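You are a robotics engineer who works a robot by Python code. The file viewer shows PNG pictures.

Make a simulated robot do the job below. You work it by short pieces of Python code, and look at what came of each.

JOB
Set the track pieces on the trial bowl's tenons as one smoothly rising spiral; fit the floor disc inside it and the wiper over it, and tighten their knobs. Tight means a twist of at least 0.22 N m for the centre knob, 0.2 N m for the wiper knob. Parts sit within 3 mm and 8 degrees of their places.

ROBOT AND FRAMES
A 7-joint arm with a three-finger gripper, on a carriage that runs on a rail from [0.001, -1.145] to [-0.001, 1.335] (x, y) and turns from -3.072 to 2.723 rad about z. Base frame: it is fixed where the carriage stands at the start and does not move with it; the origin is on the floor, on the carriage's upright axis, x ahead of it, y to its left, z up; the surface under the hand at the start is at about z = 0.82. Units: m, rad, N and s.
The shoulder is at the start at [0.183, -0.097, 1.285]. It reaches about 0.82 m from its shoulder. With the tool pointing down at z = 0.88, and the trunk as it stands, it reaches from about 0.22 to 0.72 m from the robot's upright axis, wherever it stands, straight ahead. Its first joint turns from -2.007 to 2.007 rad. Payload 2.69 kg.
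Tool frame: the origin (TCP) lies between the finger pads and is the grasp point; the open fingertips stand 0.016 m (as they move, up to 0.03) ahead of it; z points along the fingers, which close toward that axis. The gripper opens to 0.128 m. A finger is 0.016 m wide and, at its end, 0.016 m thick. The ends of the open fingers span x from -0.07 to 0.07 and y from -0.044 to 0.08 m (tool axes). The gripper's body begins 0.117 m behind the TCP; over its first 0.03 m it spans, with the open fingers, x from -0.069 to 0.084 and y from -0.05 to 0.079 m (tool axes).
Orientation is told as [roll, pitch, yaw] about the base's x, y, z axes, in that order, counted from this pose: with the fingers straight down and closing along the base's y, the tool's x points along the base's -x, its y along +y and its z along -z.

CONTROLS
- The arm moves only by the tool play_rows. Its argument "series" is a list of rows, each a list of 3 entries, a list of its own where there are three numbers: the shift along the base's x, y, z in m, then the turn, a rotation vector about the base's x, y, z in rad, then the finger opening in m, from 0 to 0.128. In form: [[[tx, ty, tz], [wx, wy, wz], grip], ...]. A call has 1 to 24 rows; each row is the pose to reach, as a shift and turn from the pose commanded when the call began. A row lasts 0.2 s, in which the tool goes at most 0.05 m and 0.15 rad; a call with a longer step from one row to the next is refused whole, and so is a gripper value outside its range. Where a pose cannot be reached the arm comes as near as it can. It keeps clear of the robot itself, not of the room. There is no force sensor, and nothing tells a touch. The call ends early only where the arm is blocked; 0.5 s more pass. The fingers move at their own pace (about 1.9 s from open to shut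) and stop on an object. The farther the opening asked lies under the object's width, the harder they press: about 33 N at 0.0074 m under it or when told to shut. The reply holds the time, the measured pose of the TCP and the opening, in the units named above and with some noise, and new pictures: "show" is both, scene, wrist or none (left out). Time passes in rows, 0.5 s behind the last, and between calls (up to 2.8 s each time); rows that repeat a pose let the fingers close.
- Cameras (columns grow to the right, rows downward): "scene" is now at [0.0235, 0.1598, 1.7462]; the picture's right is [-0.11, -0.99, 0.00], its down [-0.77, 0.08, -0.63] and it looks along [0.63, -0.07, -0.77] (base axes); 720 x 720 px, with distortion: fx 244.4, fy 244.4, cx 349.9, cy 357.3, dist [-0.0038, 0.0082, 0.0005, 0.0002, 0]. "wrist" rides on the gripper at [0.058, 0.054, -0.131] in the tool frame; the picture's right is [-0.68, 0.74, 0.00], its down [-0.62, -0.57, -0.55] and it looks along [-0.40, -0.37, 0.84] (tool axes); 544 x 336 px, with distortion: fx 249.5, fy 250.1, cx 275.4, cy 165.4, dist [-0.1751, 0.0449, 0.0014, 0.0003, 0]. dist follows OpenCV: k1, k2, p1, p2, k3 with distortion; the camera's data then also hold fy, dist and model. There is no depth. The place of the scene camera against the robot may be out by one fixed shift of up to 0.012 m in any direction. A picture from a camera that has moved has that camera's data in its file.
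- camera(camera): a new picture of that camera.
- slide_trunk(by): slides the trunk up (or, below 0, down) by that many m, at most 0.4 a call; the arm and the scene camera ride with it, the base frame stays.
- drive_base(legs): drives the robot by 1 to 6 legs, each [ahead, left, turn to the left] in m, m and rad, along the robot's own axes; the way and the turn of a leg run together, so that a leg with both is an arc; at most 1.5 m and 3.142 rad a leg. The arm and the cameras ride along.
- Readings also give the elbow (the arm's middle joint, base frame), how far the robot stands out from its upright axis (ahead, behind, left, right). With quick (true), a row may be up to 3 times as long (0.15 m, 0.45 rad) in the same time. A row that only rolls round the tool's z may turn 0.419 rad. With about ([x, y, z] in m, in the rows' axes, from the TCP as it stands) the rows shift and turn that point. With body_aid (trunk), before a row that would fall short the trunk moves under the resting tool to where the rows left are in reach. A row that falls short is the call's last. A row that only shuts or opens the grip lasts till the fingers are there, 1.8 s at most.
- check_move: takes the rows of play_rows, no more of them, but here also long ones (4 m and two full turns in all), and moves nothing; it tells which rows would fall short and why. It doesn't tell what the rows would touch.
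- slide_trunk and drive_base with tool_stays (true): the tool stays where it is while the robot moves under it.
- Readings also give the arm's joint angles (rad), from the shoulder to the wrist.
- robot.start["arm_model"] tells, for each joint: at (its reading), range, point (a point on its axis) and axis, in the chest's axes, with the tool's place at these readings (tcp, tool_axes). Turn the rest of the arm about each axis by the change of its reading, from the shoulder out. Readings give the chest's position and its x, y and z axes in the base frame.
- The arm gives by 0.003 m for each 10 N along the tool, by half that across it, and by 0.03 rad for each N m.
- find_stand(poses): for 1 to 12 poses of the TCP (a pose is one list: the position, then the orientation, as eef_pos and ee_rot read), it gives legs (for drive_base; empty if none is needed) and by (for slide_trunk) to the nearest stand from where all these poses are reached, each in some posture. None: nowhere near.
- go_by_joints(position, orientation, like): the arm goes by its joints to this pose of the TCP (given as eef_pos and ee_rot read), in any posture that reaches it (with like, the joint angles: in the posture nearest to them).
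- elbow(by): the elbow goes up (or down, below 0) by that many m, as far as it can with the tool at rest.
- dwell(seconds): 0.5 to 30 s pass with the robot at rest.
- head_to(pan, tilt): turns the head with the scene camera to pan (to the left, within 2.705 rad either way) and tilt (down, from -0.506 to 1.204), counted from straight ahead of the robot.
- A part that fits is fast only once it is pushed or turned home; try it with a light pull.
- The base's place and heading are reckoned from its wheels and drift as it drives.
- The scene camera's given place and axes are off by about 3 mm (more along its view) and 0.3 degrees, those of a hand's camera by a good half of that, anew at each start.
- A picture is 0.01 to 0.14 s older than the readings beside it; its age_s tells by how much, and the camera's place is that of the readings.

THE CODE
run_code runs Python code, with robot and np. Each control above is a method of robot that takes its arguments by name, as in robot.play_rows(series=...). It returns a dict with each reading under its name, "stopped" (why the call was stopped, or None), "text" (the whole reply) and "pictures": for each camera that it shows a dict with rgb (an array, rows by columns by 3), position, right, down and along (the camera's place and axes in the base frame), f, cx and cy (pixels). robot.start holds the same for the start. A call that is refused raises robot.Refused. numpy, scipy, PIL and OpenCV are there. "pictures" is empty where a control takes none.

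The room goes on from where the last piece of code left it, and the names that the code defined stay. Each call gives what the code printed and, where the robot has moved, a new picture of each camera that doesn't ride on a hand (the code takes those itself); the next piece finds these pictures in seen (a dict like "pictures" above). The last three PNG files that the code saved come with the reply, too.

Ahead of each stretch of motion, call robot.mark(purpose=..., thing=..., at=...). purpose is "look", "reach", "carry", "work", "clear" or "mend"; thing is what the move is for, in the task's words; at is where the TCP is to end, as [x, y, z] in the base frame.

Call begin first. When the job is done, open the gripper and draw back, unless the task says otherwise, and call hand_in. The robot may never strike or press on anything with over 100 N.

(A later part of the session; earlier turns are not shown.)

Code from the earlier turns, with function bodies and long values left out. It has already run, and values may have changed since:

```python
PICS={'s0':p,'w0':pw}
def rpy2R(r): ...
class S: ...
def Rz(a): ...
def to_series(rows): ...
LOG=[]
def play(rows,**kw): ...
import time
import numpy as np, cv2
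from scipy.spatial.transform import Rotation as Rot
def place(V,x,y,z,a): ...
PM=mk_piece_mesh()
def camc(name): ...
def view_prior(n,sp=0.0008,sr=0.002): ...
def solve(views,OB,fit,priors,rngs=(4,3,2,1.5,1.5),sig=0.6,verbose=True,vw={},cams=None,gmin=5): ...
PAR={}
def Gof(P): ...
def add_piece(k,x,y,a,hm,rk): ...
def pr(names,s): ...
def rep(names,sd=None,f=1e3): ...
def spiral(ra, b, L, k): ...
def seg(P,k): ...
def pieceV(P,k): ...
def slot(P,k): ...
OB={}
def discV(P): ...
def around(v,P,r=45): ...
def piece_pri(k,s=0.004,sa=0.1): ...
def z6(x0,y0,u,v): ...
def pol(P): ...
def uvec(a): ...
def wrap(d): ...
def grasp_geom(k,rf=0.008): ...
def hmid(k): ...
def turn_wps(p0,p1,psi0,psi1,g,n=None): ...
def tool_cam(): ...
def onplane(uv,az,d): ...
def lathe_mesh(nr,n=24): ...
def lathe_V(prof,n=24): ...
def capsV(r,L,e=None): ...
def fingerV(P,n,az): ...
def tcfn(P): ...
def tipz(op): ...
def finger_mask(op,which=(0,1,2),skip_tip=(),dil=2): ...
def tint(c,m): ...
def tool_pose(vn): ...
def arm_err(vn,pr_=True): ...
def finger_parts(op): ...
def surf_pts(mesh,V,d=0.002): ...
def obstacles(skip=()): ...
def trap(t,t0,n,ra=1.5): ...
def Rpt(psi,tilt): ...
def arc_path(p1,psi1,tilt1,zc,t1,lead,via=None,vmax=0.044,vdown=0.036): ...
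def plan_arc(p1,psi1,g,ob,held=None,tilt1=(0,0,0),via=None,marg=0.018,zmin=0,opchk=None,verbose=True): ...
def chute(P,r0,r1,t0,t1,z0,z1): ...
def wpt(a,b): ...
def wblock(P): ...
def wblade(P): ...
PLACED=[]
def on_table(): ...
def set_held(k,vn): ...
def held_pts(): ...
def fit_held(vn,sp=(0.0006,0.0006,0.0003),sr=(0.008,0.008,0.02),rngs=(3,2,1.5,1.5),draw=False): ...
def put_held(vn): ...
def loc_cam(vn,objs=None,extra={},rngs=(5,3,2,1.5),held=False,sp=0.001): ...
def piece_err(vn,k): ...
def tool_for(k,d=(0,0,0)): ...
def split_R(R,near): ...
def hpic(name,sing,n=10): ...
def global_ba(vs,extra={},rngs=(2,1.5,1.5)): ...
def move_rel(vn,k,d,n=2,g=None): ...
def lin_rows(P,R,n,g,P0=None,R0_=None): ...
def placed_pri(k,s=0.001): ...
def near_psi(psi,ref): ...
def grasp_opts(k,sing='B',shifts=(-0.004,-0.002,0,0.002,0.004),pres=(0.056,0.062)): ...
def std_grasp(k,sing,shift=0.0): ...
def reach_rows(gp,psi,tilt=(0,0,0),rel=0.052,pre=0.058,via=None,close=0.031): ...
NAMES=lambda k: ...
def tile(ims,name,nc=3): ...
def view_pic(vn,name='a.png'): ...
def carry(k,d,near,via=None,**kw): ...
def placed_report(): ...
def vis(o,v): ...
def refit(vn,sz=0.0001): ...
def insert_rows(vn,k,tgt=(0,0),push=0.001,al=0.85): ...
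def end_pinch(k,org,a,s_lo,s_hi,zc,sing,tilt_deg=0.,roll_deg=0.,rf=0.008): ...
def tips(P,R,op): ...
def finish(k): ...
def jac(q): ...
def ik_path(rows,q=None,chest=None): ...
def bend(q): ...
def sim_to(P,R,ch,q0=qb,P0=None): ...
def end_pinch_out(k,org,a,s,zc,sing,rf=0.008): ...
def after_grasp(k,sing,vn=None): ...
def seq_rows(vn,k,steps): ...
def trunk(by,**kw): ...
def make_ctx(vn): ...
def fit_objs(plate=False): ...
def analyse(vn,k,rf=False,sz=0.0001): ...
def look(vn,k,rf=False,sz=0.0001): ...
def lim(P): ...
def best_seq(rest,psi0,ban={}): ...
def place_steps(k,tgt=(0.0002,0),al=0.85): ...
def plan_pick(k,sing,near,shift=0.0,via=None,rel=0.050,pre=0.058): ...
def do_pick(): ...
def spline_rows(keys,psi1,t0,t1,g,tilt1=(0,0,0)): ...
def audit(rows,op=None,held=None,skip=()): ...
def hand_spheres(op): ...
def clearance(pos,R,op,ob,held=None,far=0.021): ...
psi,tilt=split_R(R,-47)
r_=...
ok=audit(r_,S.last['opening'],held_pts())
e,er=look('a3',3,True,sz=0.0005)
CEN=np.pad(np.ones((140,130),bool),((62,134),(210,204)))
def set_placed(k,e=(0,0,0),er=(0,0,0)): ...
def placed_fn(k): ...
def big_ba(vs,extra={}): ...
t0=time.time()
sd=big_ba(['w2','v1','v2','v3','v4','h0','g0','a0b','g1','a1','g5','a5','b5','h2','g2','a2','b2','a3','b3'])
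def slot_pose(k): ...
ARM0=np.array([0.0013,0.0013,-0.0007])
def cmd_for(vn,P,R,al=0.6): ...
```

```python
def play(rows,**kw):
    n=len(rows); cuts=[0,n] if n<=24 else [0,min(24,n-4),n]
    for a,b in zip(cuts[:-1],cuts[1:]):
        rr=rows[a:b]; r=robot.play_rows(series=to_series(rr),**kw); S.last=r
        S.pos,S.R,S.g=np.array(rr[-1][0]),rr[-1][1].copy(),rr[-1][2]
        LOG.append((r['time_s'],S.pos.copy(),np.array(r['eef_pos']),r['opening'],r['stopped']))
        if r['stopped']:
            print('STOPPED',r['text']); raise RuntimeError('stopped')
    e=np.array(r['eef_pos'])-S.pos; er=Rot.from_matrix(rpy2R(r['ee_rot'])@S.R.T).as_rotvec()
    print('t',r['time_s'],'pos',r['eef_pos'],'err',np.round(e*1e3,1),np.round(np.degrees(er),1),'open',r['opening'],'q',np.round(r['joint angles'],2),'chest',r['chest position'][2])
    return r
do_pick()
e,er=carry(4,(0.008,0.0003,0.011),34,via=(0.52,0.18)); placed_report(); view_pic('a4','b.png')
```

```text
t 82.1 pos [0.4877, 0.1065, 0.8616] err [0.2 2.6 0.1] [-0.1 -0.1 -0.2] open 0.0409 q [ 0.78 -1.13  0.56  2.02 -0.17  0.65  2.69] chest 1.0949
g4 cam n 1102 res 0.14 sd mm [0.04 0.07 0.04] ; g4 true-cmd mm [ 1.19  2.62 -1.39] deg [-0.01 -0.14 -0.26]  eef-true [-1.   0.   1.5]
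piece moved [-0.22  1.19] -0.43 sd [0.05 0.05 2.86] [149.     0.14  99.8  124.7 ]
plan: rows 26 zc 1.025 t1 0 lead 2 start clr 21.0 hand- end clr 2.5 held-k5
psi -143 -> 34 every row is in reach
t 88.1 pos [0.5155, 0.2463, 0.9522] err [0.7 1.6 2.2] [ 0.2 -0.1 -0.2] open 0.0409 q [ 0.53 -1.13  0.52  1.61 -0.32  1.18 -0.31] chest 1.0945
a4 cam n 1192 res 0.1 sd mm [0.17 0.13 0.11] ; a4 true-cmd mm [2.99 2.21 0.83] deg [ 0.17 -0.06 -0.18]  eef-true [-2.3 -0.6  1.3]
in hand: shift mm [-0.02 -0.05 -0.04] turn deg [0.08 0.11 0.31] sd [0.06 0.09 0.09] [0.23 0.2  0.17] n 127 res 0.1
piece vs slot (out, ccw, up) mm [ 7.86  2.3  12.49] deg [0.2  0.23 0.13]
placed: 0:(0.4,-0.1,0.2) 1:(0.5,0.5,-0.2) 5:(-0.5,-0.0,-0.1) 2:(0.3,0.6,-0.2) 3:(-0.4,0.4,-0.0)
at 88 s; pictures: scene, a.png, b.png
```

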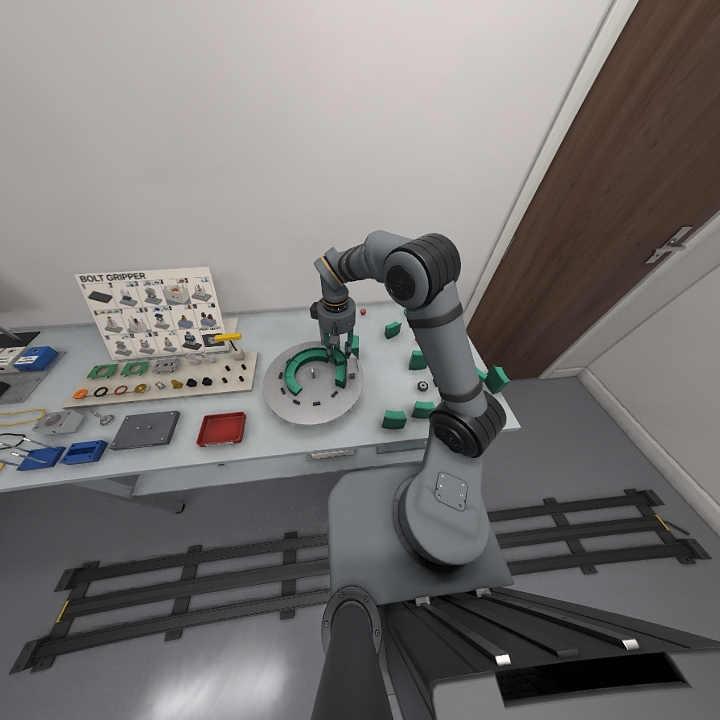

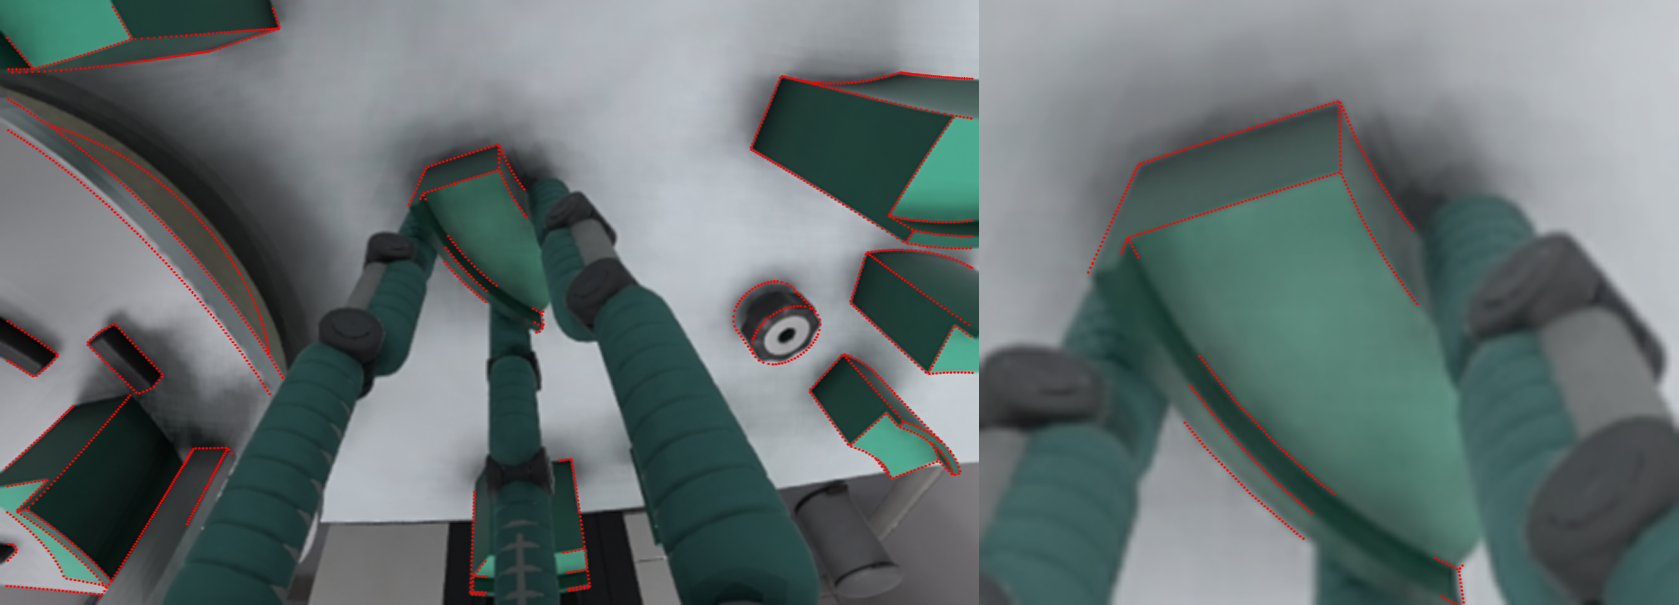

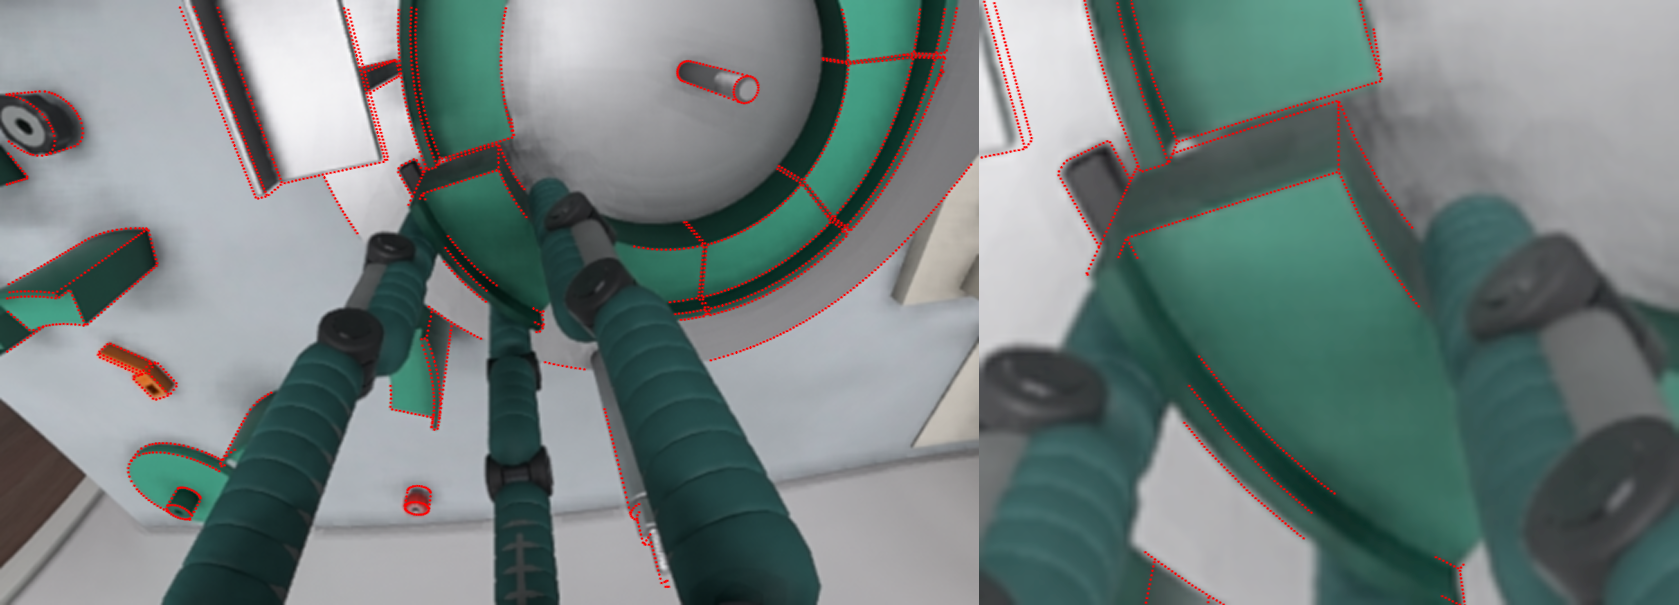

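```python
def place_steps(k,tgt=(0.0002,0),al=0.85,pre=(0.0003,-0.0003),n=2):
    play(move_rel(S.vn,k,(tgt[0]+pre[0],tgt[1]+pre[1],0.0093),n)); e,er=look(f'b{k}',k,'check')
    if np.abs(e[:2]*1e3).max()>2.5 or np.abs(er).max()>1.5: raise RuntimeError('not lined up')
    play(insert_rows(S.vn,k,tgt,al=al)); e,er=look(f'c{k}',k,'check'); placed_report(); view_pic(S.vn); return e,er
place_steps(4,tgt=(0.0002,0.0002),pre=(0.0007,0),n=3)
```

```text
t 89.1 pos [0.5099, 0.2516, 0.9494] err [-0.4  1.2  1.9] [-0.  -0.1 -0.1] open 0.0409 q [ 0.52 -1.15  0.52  1.62 -0.33  1.18 -0.28] chest 1.0945
b4 cam n 1207 res 0.09 sd mm [0.17 0.13 0.11] ; b4 true-cmd mm [1.65 2.4  0.12] deg [-0.12 -0.02 -0.01]  eef-true [-2.1 -1.2  1.8]
in hand: shift mm [ 0.1   0.04 -0.26] turn deg [ 0.07 -0.04  0.09] sd [0.11 0.16 0.3 ] [0.33 0.2  0.19] n 115 res 0.07
piece vs slot (out, ccw, up) mm [ 0.27 -0.25  9.19] deg [-0.17 -0.23  0.17]
piece vs slot (out, ccw, up) mm [ 0.27 -0.25  9.19] deg [-0.17 -0.23  0.17]
t 90.0 pos [0.5105, 0.252, 0.9393] err [-0.2  1.4  1.9] [-0.  -0.   0.1] open 0.0409 q [ 0.53 -1.16  0.54  1.64 -0.3   1.13 -0.27] chest 1.0945
c4 cam n 1186 res 0.1 sd mm [0.17 0.13 0.12] ; c4 true-cmd mm [1.54 2.16 0.97] deg [ 0.13 -0.06  0.14]  eef-true [-1.7 -0.8  0.9]
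in hand: shift mm [ 0.12  0.24 -0.39] turn deg [-0.07  0.07  0.03] sd [0.13 0.22 0.35] [0.39 0.21 0.25] n 91 res 0.08
piece vs slot (out, ccw, up) mm [ 0.1   0.21 -0.02] deg [0.15 0.2  0.15]
placed: 0:(0.6,-0.2,0.3) 1:(0.5,0.6,-0.3) 5:(-0.5,0.0,-0.1) 2:(0.3,0.6,-0.3) 3:(-0.5,0.5,-0.0)
at 90 s; pictures: scene, a.png
```

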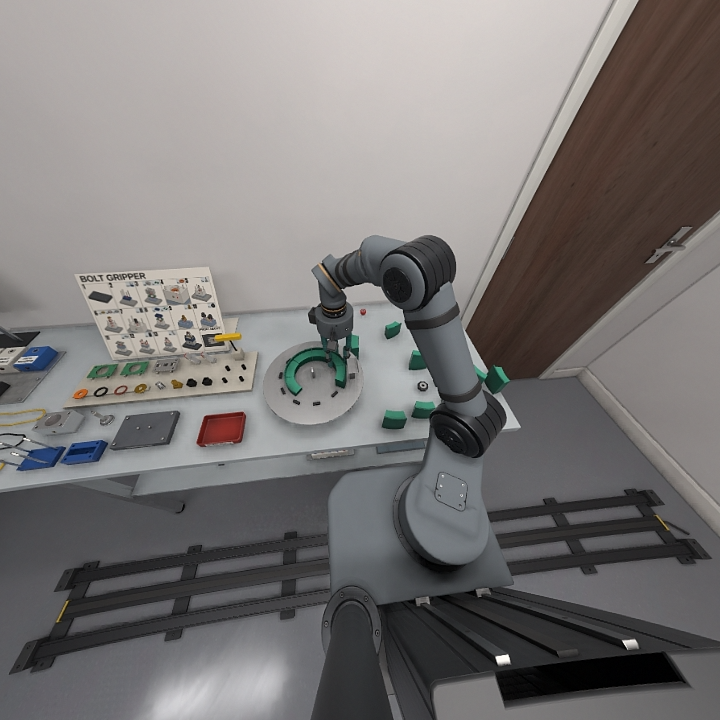

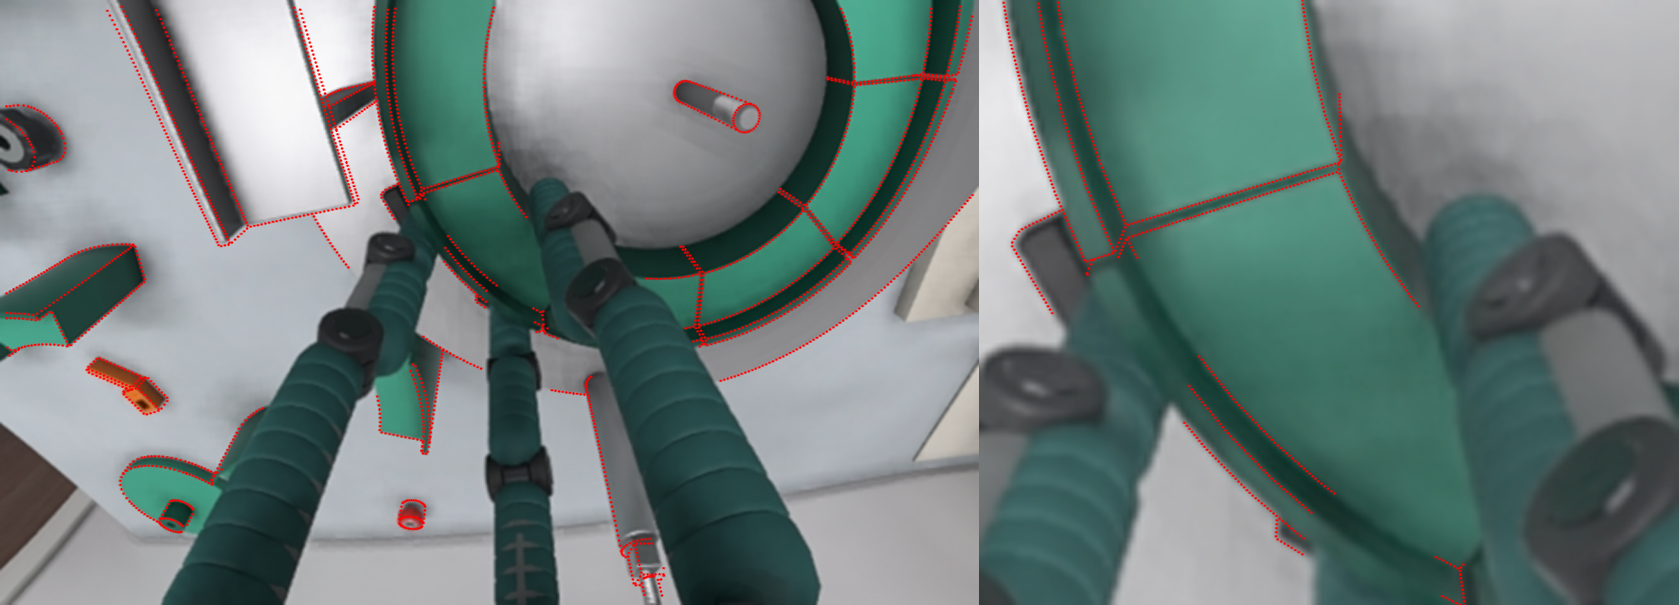

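```python
finish(4); grasp_opts(6,'A',shifts=(0,0.002,0.004,0.006),pres=(0.058,))
```

```text
piece vs slot (out, ccw, up) mm [ 0.1   0.21 -0.02] deg [0.15 0.2  0.15]
A shift 0 psi 56 -> -46 pick [(21.0, '')] place [(1.9, 'chute'), (0.2, 'chute')]
A shift 0.002 psi 55 -> -47 pick [(21.0, '')] place [(4.4, 'chute'), (2.5, 'chute')]
A shift 0.004 psi 54 -> -48 pick [(21.0, '')] place [(6.9, 'chute'), (4.8, 'chute')]
A shift 0.006 psi 53 -> -50 pick [(21.0, '')] place [(9.5, 'chute'), (7.2, 'chute')]
at 90 s; pictures: none, as the robot has not moved
```

```python
plan_pick(6,'A',57,shift=0.004); do_pick()
e,er=carry(6,(0.003,-0.005,0.011),-48); placed_report(); view_pic('a6','b.png')
```

```text
plan: rows 16 zc 0.997 t1 1 lead 2 start clr 1.3 hand-t14 end clr 5.1 hand-k6
psi 34 -> 54 19 every row is in reach
t 95.0 pos [0.5531, -0.1842, 0.8709] err [0.9 0.6 1. ] [0.3 0.  0.1] open 0.0411 q [ 1.05 -0.7   0.82  1.4  -0.28  1.07 -1.58] chest 1.0948
g6 cam n 656 res 0.12 sd mm [0.1  0.13 0.14] ; g6 true-cmd mm [ 1.38  2.32 -0.34] deg [0.18 0.02 0.03]  eef-true [-0.4 -1.7  1.3]
piece moved [-0.16  0.73] 0.57 sd [0.05 0.06 2.95] [140.     0.09  95.02 119.  ]
plan: rows 21 zc 1.064 t1 1 lead 3 start clr 21.0 hand- end clr 5.3 held-t6
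psi 54 -> -49 every row is in reach
t 99.7 pos [0.3828, 0.2715, 0.9605] err [0.4 0.9 1. ] [-0.1  0.   0. ] open 0.0411 q [ 0.35 -1.26  0.19  2.12 -0.26  0.97  1.51] chest 1.0954
a6 cam n 1265 res 0.1 sd mm [0.13 0.12 0.12] ; a6 true-cmd mm [ 1.27  2.39 -0.33] deg [ 0.03 -0.    0.04]  eef-true [-0.9 -1.5  1.3]
in hand: shift mm [ 0.    0.18 -0.01] turn deg [-0.08  0.12 -0.13] sd [0.06 0.06 0.1 ] [0.14 0.16 0.16] n 139 res 0.08
piece vs slot (out, ccw, up) mm [ 2.22 -5.72 11.36] deg [-0.1   0.15 -0.09]
placed: 0:(0.6,-0.2,0.3) 1:(0.5,0.6,-0.3) 5:(-0.4,0.0,-0.1) 2:(0.3,0.5,-0.2) 3:(-0.4,0.4,0.1) 4:(-0.0,0.0,0.4)
at 100 s; pictures: scene, a.png, b.png
```

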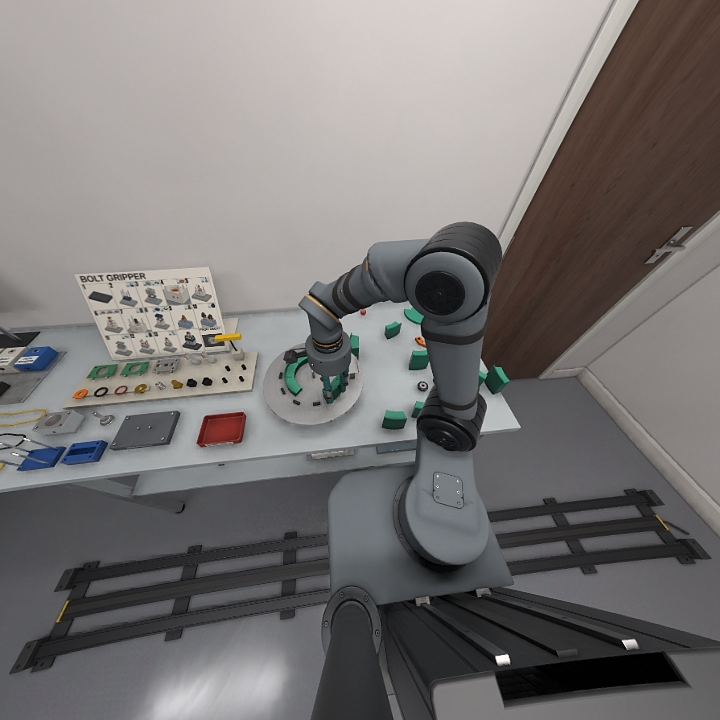

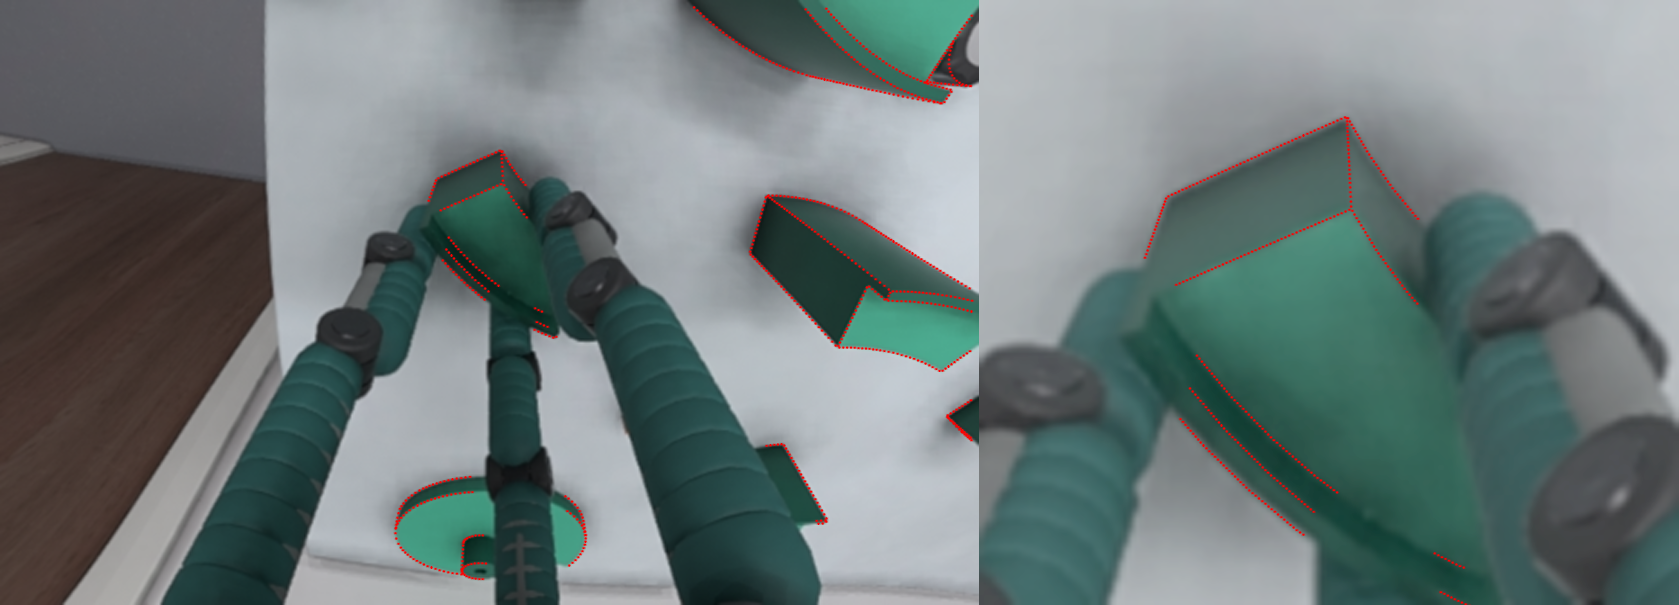

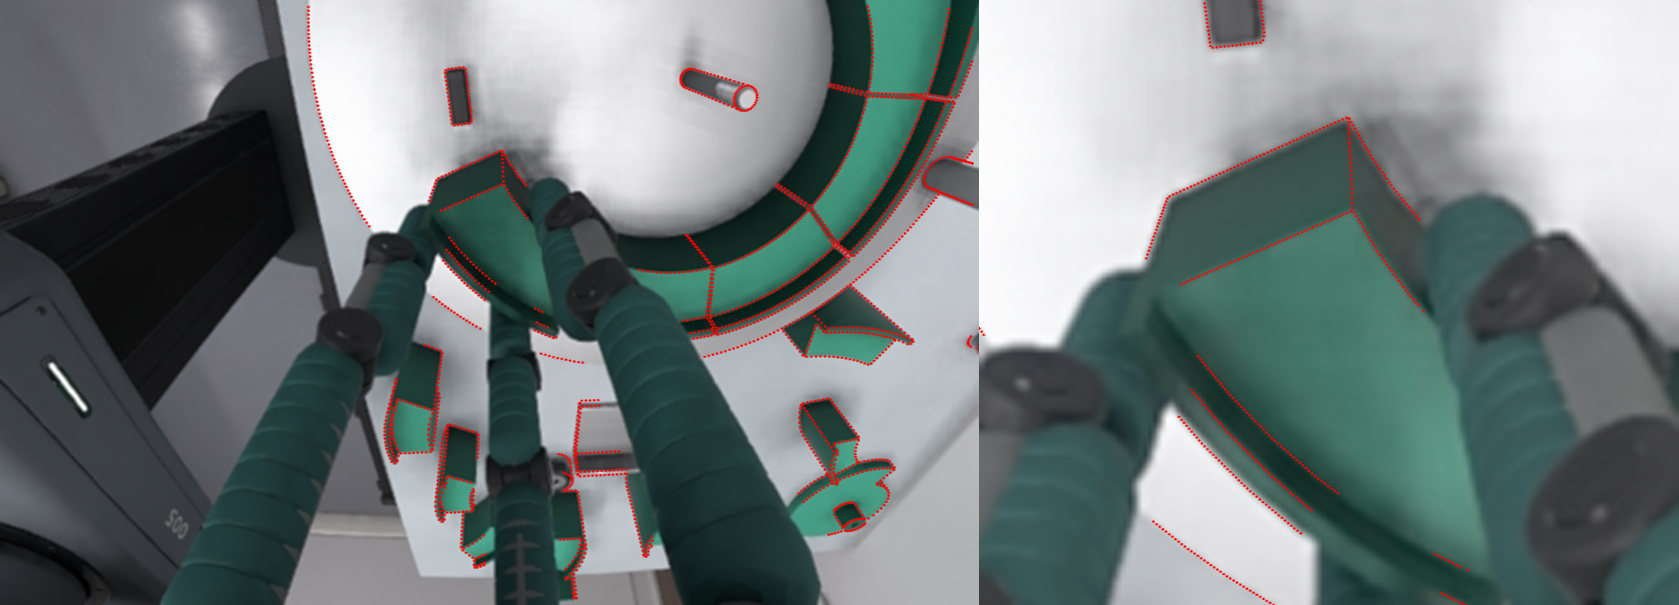

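```python
ARM0=np.array([0.0014,0.0020,-0.0003])
e,er=place_steps(6,tgt=(0.0003,0))
assert abs(e[2])<0.001 and np.abs(e[:2]).max()<0.0012
finish(6); grasp_opts(7,'A',shifts=(-0.002,0,0.002),pres=(0.058,)); plan_pick(7,'A',49,rel=0.048)
```

```text
t 100.4 pos [0.3884, 0.2704, 0.9584] err [1.2 2.5 1. ] [ 0.1 -0.1  0. ] open 0.0411 q [ 0.36 -1.25  0.2   2.12 -0.26  0.96  1.5 ] chest 1.0953
b6 cam n 1261 res 0.1 sd mm [0.13 0.12 0.12] ; b6 true-cmd mm [ 1.15  2.43 -0.64] deg [ 0.19 -0.03 -0.04]  eef-true [0.1 0.1 1.6]
in hand: shift mm [ 0.05  0.04 -0.18] turn deg [-0.01  0.09 -0.04] sd [0.14 0.09 0.33] [0.14 0.16 0.17] n 139 res 0.07
piece vs slot (out, ccw, up) mm [ 0.5  -0.64  8.98] deg [-0.1   0.12 -0.07]
piece vs slot (out, ccw, up) mm [ 0.5  -0.64  8.98] deg [-0.1   0.12 -0.07]
t 101.5 pos [0.3878, 0.2694, 0.9495] err [0.1 1.6 2.1] [ 0.3 -0.3 -0. ] open 0.0411 q [ 0.36 -1.26  0.22  2.14 -0.25  0.92  1.51] chest 1.0954
c6 cam n 1277 res 0.1 sd mm [0.12 0.11 0.11] ; c6 true-cmd mm [0.76 2.31 0.07] deg [ 0.36 -0.23 -0.08]  eef-true [-0.7 -0.7  2. ]
in hand: shift mm [ 0.09  0.04 -0.24] turn deg [-0.02  0.05 -0.06] sd [0.14 0.09 0.34] [0.14 0.17 0.18] n 139 res 0.08
piece vs slot (out, ccw, up) mm [ 0.43 -0.23 -0.31] deg [-0.    0.26 -0.04]
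placed: 0:(0.6,-0.2,0.3) 1:(0.5,0.6,-0.3) 5:(-0.4,-0.0,-0.1) 2:(0.3,0.4,-0.0) 3:(-0.4,0.4,0.1) 4:(-0.0,-0.0,0.5)
piece vs slot (out, ccw, up) mm [ 0.43 -0.23 -0.31] deg [-0.    0.26 -0.04]
A shift -0.002 psi 50 -> -82 pick [(10.2, 'k10')] place [(4.1, 'k6'), (4.6, 'k6')]
A shift 0 psi 49 -> -83 pick [(10.5, 'k10')] place [(6.0, 'k6'), (5.9, 'k6')]
A shift 0.002 psi 48 -> -84 pick [(10.9, 'k10')] place [(8.1, 'k6'), (7.4, 'k6')]
plan: rows 18 zc 1.037 t1 2 lead 2 start clr 6.0 hand-chute end clr 5.5 hand-k7
psi -49 -> 49 21 every row is in reach
at 101 s; pictures: scene, a.png
```

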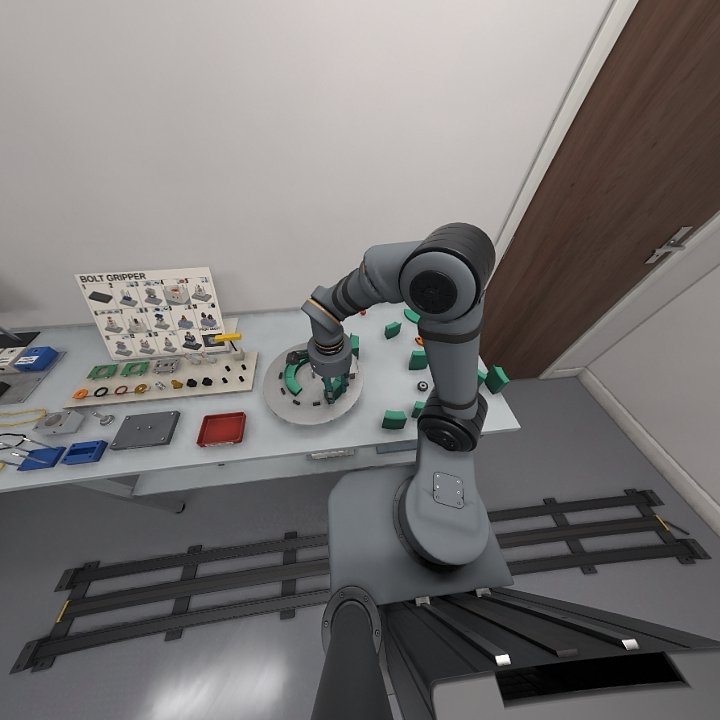

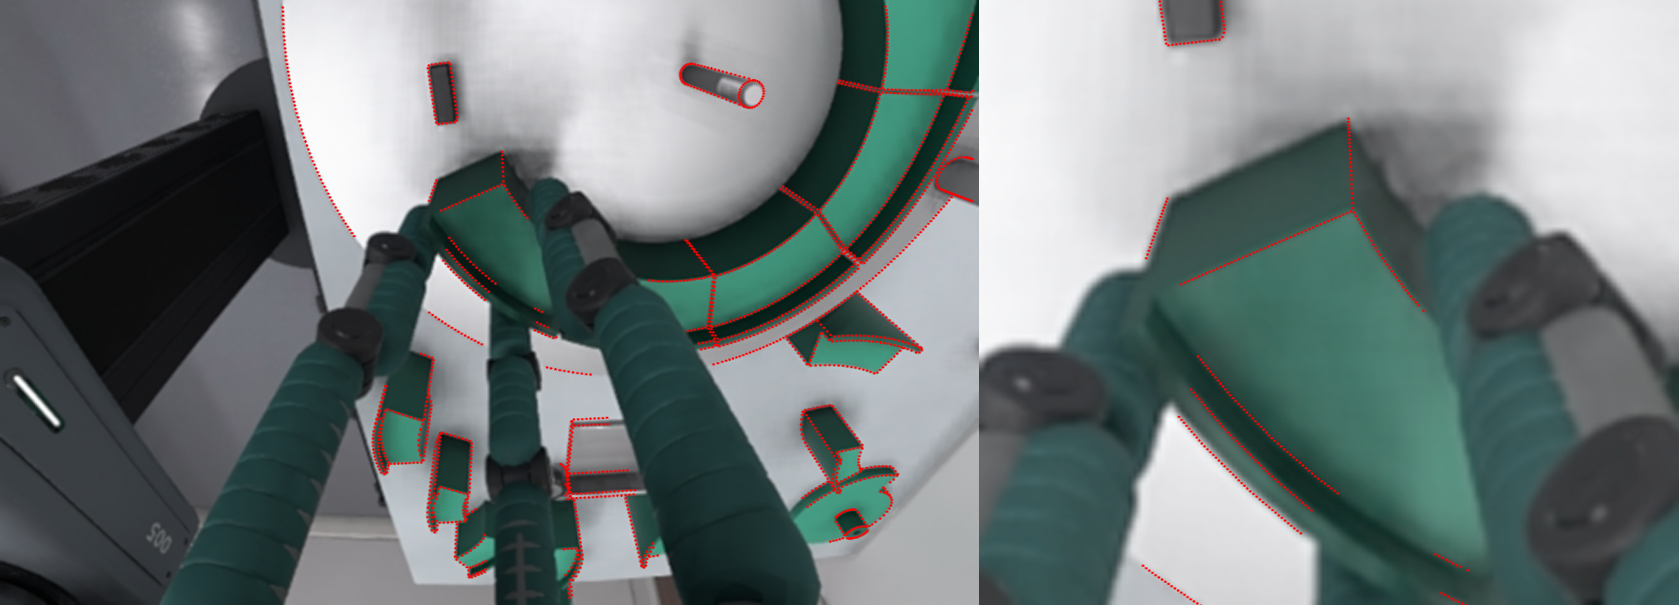

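```python
def carry_place(k,near,d=(0.003,-0.004,0.011),tgt=(0.0003,0),via=None,**kw):
    e,er=carry(k,d,near,via=via)
    assert np.abs(e[:2]-d[:2]).max()<0.004 and e[2]>0.007, 'off at hover'
    e,er=place_steps(k,tgt=tgt,**kw)
    assert abs(e[2])<0.001 and np.abs(e[:2]).max()<0.0013 and np.abs(er).max()<1.2, 'not seated well'
    finish(k)
do_pick(); carry_place(7,-83)
print(best_seq([8,9,10,11,12,13,14,15],S.psi,{15:'B'})); grasp_opts(8,'B',shifts=(0,),pres=(0.058,))
```

```text
t 106.9 pos [0.3719, -0.1033, 0.8752] err [0.4 2.  1.5] [-0.  0. -0.] open 0.0411 q [ 1.3  -1.1   0.38  2.29 -0.13  0.54 -1.2 ] chest 1.0957
g7 cam n 1138 res 0.09 sd mm [0.06 0.11 0.05] ; g7 true-cmd mm [2.29 2.75 0.85] deg [-0.03  0.03 -0.17]  eef-true [-1.9 -0.8  0.6]
piece moved [0.26 0.07] -0.65 sd [0.05 0.05 3.21] [145.     0.07 107.08 124.8 ]
plan: rows 21 zc 1.054 t1 0 lead 3 start clr 17.2 hand-k10 end clr 4.5 held-k6
psi 49 -> -82 every row is in reach
t 111.6 pos [0.358, 0.3268, 0.9646] err [-2.4  2.1  0.5] [ 0.2  0.  -0.2] open 0.0411 q [ 0.29 -1.36  0.25  2.01 -0.28  1.03  2.23] chest 1.0937
a7 cam n 968 res 0.1 sd mm [0.24 0.15 0.16] ; a7 true-cmd mm [-0.19  2.9  -0.38] deg [ 0.23 -0.13 -0.15]  eef-true [-2.2 -0.8  0.9]
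in hand: shift mm [-0.03  0.11 -0.03] turn deg [-0.09 -0.03  0.12] sd [0.06 0.05 0.1 ] [0.13 0.13 0.17] n 151 res 0.1
piece vs slot (out, ccw, up) mm [ 4.36 -5.15 10.91] deg [-0.3   0.12 -0.04]
t 112.4 pos [0.3645, 0.3234, 0.9631] err [0.5 2.6 0.6] [-0.1 -0.1 -0.1] open 0.0411 q [ 0.3  -1.35  0.25  2.   -0.28  1.04  2.21] chest 1.0937
b7 cam n 979 res 0.09 sd mm [0.22 0.15 0.15] ; b7 true-cmd mm [ 0.45  2.68 -0.06] deg [ 0.   -0.16 -0.1 ]  eef-true [ 0.1 -0.1  0.7]
in hand: shift mm [ 0.1   0.05 -0.3 ] turn deg [-0.02  0.07 -0.06] sd [0.12 0.08 0.31] [0.13 0.14 0.18] n 151 res 0.09
piece vs slot (out, ccw, up) mm [ 0.57 -0.22  9.58] deg [0.23 0.01 0.05]
piece vs slot (out, ccw, up) mm [ 0.57 -0.22  9.58] deg [0.23 0.01 0.05]
t 113.5 pos [0.3641, 0.3214, 0.9544] err [-0.   0.9  2.5] [ 0. -0. -0.] open 0.0411 q [ 0.31 -1.36  0.27  2.02 -0.26  0.99  2.22] chest 1.0938
c7 cam n 913 res 0.09 sd mm [0.21 0.14 0.15] ; c7 true-cmd mm [0.6  2.81 0.9 ] deg [ 0.1  -0.2  -0.05]  eef-true [-0.6 -1.9  1.6]
in hand: shift mm [ 0.09  0.05 -0.31] turn deg [-0.01  0.15 -0.03] sd [0.15 0.09 0.38] [0.13 0.15 0.2 ] n 143 res 0.09
piece vs slot (out, ccw, up) mm [ 0.24 -0.33  0.  ] deg [-0.09  0.04  0.06]
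placed: 0:(0.3,0.0,0.2) 1:(0.5,0.6,-0.3) 5:(-0.3,0.0,-0.0) 2:(0.3,0.4,-0.0) 3:(-0.3,0.4,0.2) 4:(0.0,-0.0,0.5) 6:(0.4,-0.2,-0.1)
piece vs slot (out, ccw, up) mm [ 0.24 -0.33  0.  ] deg [-0.09  0.04  0.06]
(np.float64(2005.5805950614915), [(8, 'B', 59, 2), (9, 'B', 23, -33), (10, 'C', -41, 53), (11, 'C', 142, 21), (12, 'C', 91, -11), (13, 'C', 63, -42), (14, 'A', -90, 48), (15, 'C', 52, -102)])
B shift 0 psi 59 -> 2 pick [(21.0, '')] place [(5.8, 'k7'), (5.7, 'k7')]
at 114 s; pictures: scene, a.png
```

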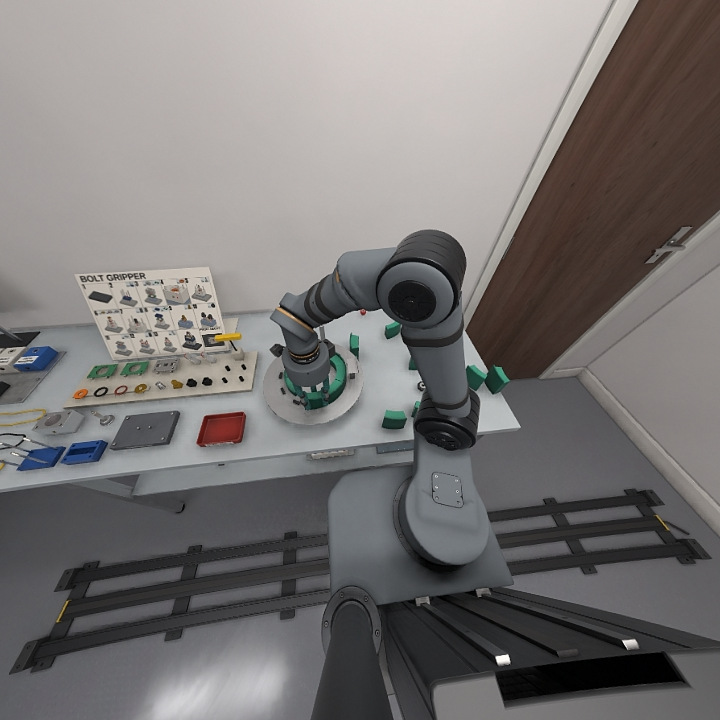

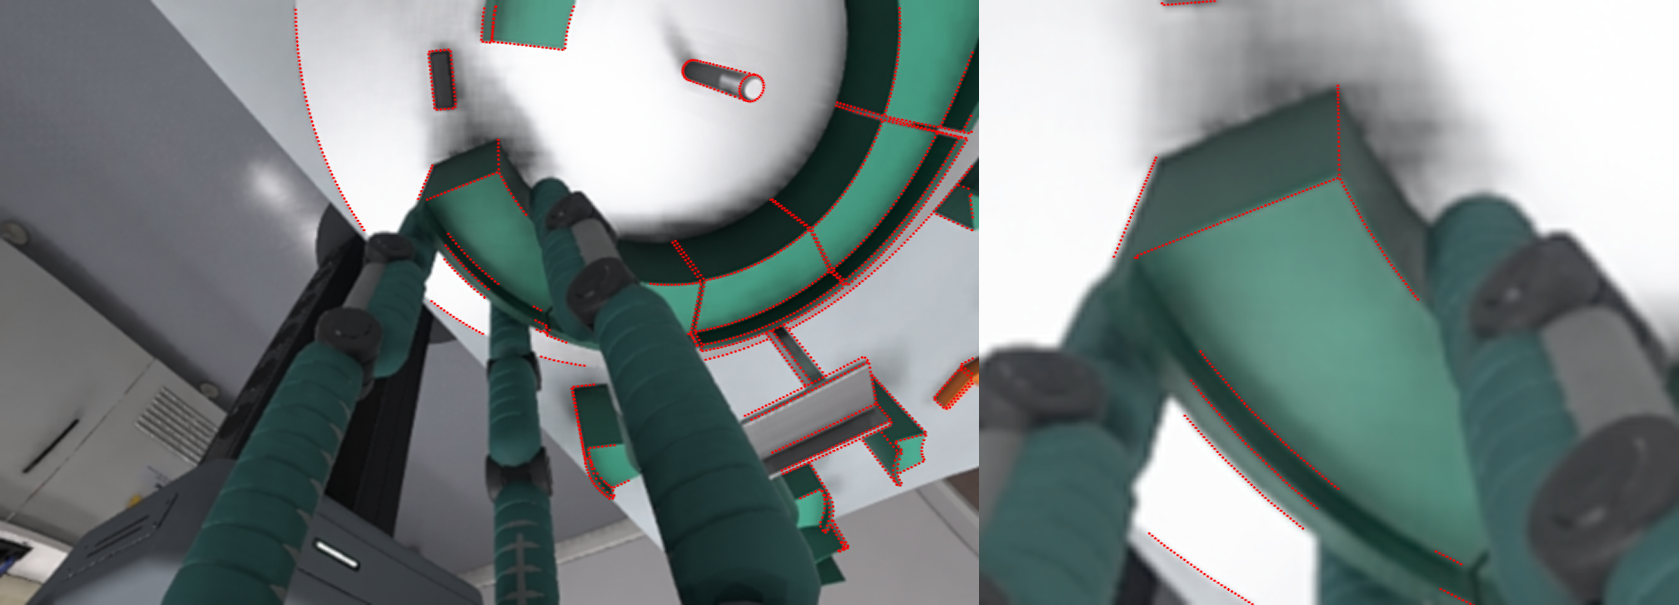

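```python
plan_pick(8,'B',59,shift=0.001); do_pick(); view_g=open('a.png','rb').read(); open('b.png','wb').write(view_g)
carry_place(8,2,d=(0.005,-0.004,0.011),pre=(0.0005,-0.0003))
grasp_opts(9,'B',shifts=(0,),pres=(0.058,))
```

```text
plan: rows 23 zc 1.042 t1 2 lead 2 start clr 6.2 hand-k7 end clr 6.1 hand-k8
psi -82 -> 58 26 every row is in reach
t 120.4 pos [0.6896, 0.0199, 0.8769] err [ 0.4  2.8 -1. ] [ 0. -0.  0.] open 0.0409 q [ 0.54 -0.53  1.03  0.92 -0.4   1.41 -1.43] chest 1.0934
g8 cam n 481 res 0.09 sd mm [0.17 0.23 0.12] ; g8 true-cmd mm [ 1.34  2.7  -1.69] deg [-0.11  0.   -0.02]  eef-true [-1.   0.1  0.7]
piece moved [-0.19  0.28] 0.25 sd [0.08 0.15 5.  ] [ 66.     0.07  53.64 104.2 ]
plan: rows 19 zc 1.056 t1 0 lead 3 start clr 21.0 hand- end clr 3.9 held-k7
psi 58 -> 1 every row is in reach
t 124.5 pos [0.3727, 0.3932, 0.9654] err [-1.5  2.5 -0.3] [0.2 0.1 0.1] open 0.0409 q [ 0.36 -1.48  0.48  1.62 -0.33  1.23  0.76] chest 1.0943
a8 cam n 703 res 0.11 sd mm [0.19 0.15 0.18] ; a8 true-cmd mm [ 0.24  2.32 -1.42] deg [0.16 0.18 0.09]  eef-true [-1.7  0.2  1.1]
in hand: shift mm [-0.09 -0.08 -0.03] turn deg [ 0.02 -0.21  0.06] sd [0.06 0.4  0.1 ] [0.3  0.09 0.36] n 108 res 0.08
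piece vs slot (out, ccw, up) mm [ 6.43 -3.79  9.82] deg [-0.03 -0.45  0.15]
t 125.2 pos [0.3757, 0.3875, 0.9651] err [-0.7  2.3  0.4] [-0.1  0.2  0.3] open 0.0409 q [ 0.37 -1.48  0.48  1.62 -0.35  1.23  0.76] chest 1.0943
b8 cam n 738 res 0.12 sd mm [0.18 0.14 0.17] ; b8 true-cmd mm [ 1.51  2.9  -0.68] deg [-0.08  0.06  0.29]  eef-true [-2.2 -0.6  1.1]
in hand: shift mm [-0.24  0.22 -0.5 ] turn deg [ 0.09 -0.05  0.09] sd [0.17 0.22 0.32] [0.35 0.1  0.3 ] n 113 res 0.06
piece vs slot (out, ccw, up) mm [ 0.24 -1.2   9.62] deg [0.15 0.23 0.2 ]
piece vs slot (out, ccw, up) mm [ 0.24 -1.2   9.62] deg [0.15 0.23 0.2 ]
t 126.4 pos [0.3756, 0.3859, 0.956] err [-0.2  1.8  1.9] [ 0. -0.  0.] open 0.0409 q [ 0.39 -1.5   0.49  1.65 -0.33  1.18  0.79] chest 1.0944
c8 cam n 725 res 0.11 sd mm [0.17 0.13 0.17] ; c8 true-cmd mm [1.29 2.5  0.23] deg [ 0.1  -0.04 -0.05]  eef-true [-1.5 -0.7  1.7]
in hand: shift mm [-0.22  0.   -0.45] turn deg [ 0.03 -0.06 -0.02] sd [0.17 0.44 0.32] [0.36 0.1  0.33] n 107 res 0.06
piece vs slot (out, ccw, up) mm [ 0.35  0.16 -0.15] deg [-0.21 -0.01 -0.34]
placed: 0:(0.3,0.1,0.1) 1:(0.5,0.6,-0.3) 5:(-0.4,-0.0,0.0) 2:(0.2,0.4,-0.1) 3:(-0.4,0.4,0.2) 4:(-0.1,-0.1,0.3) 6:(0.4,-0.2,-0.0) 7:(0.2,-0.3,0.0)
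piece vs slot (out, ccw, up) mm [ 0.35  0.16 -0.15] deg [-0.21 -0.01 -0.34]
B shift 0 psi 23 -> -33 pick [(21.0, '')] place [(6.1, 'k8'), (6.0, 'k8')]
at 126 s; pictures: scene, b.png, a.png
```

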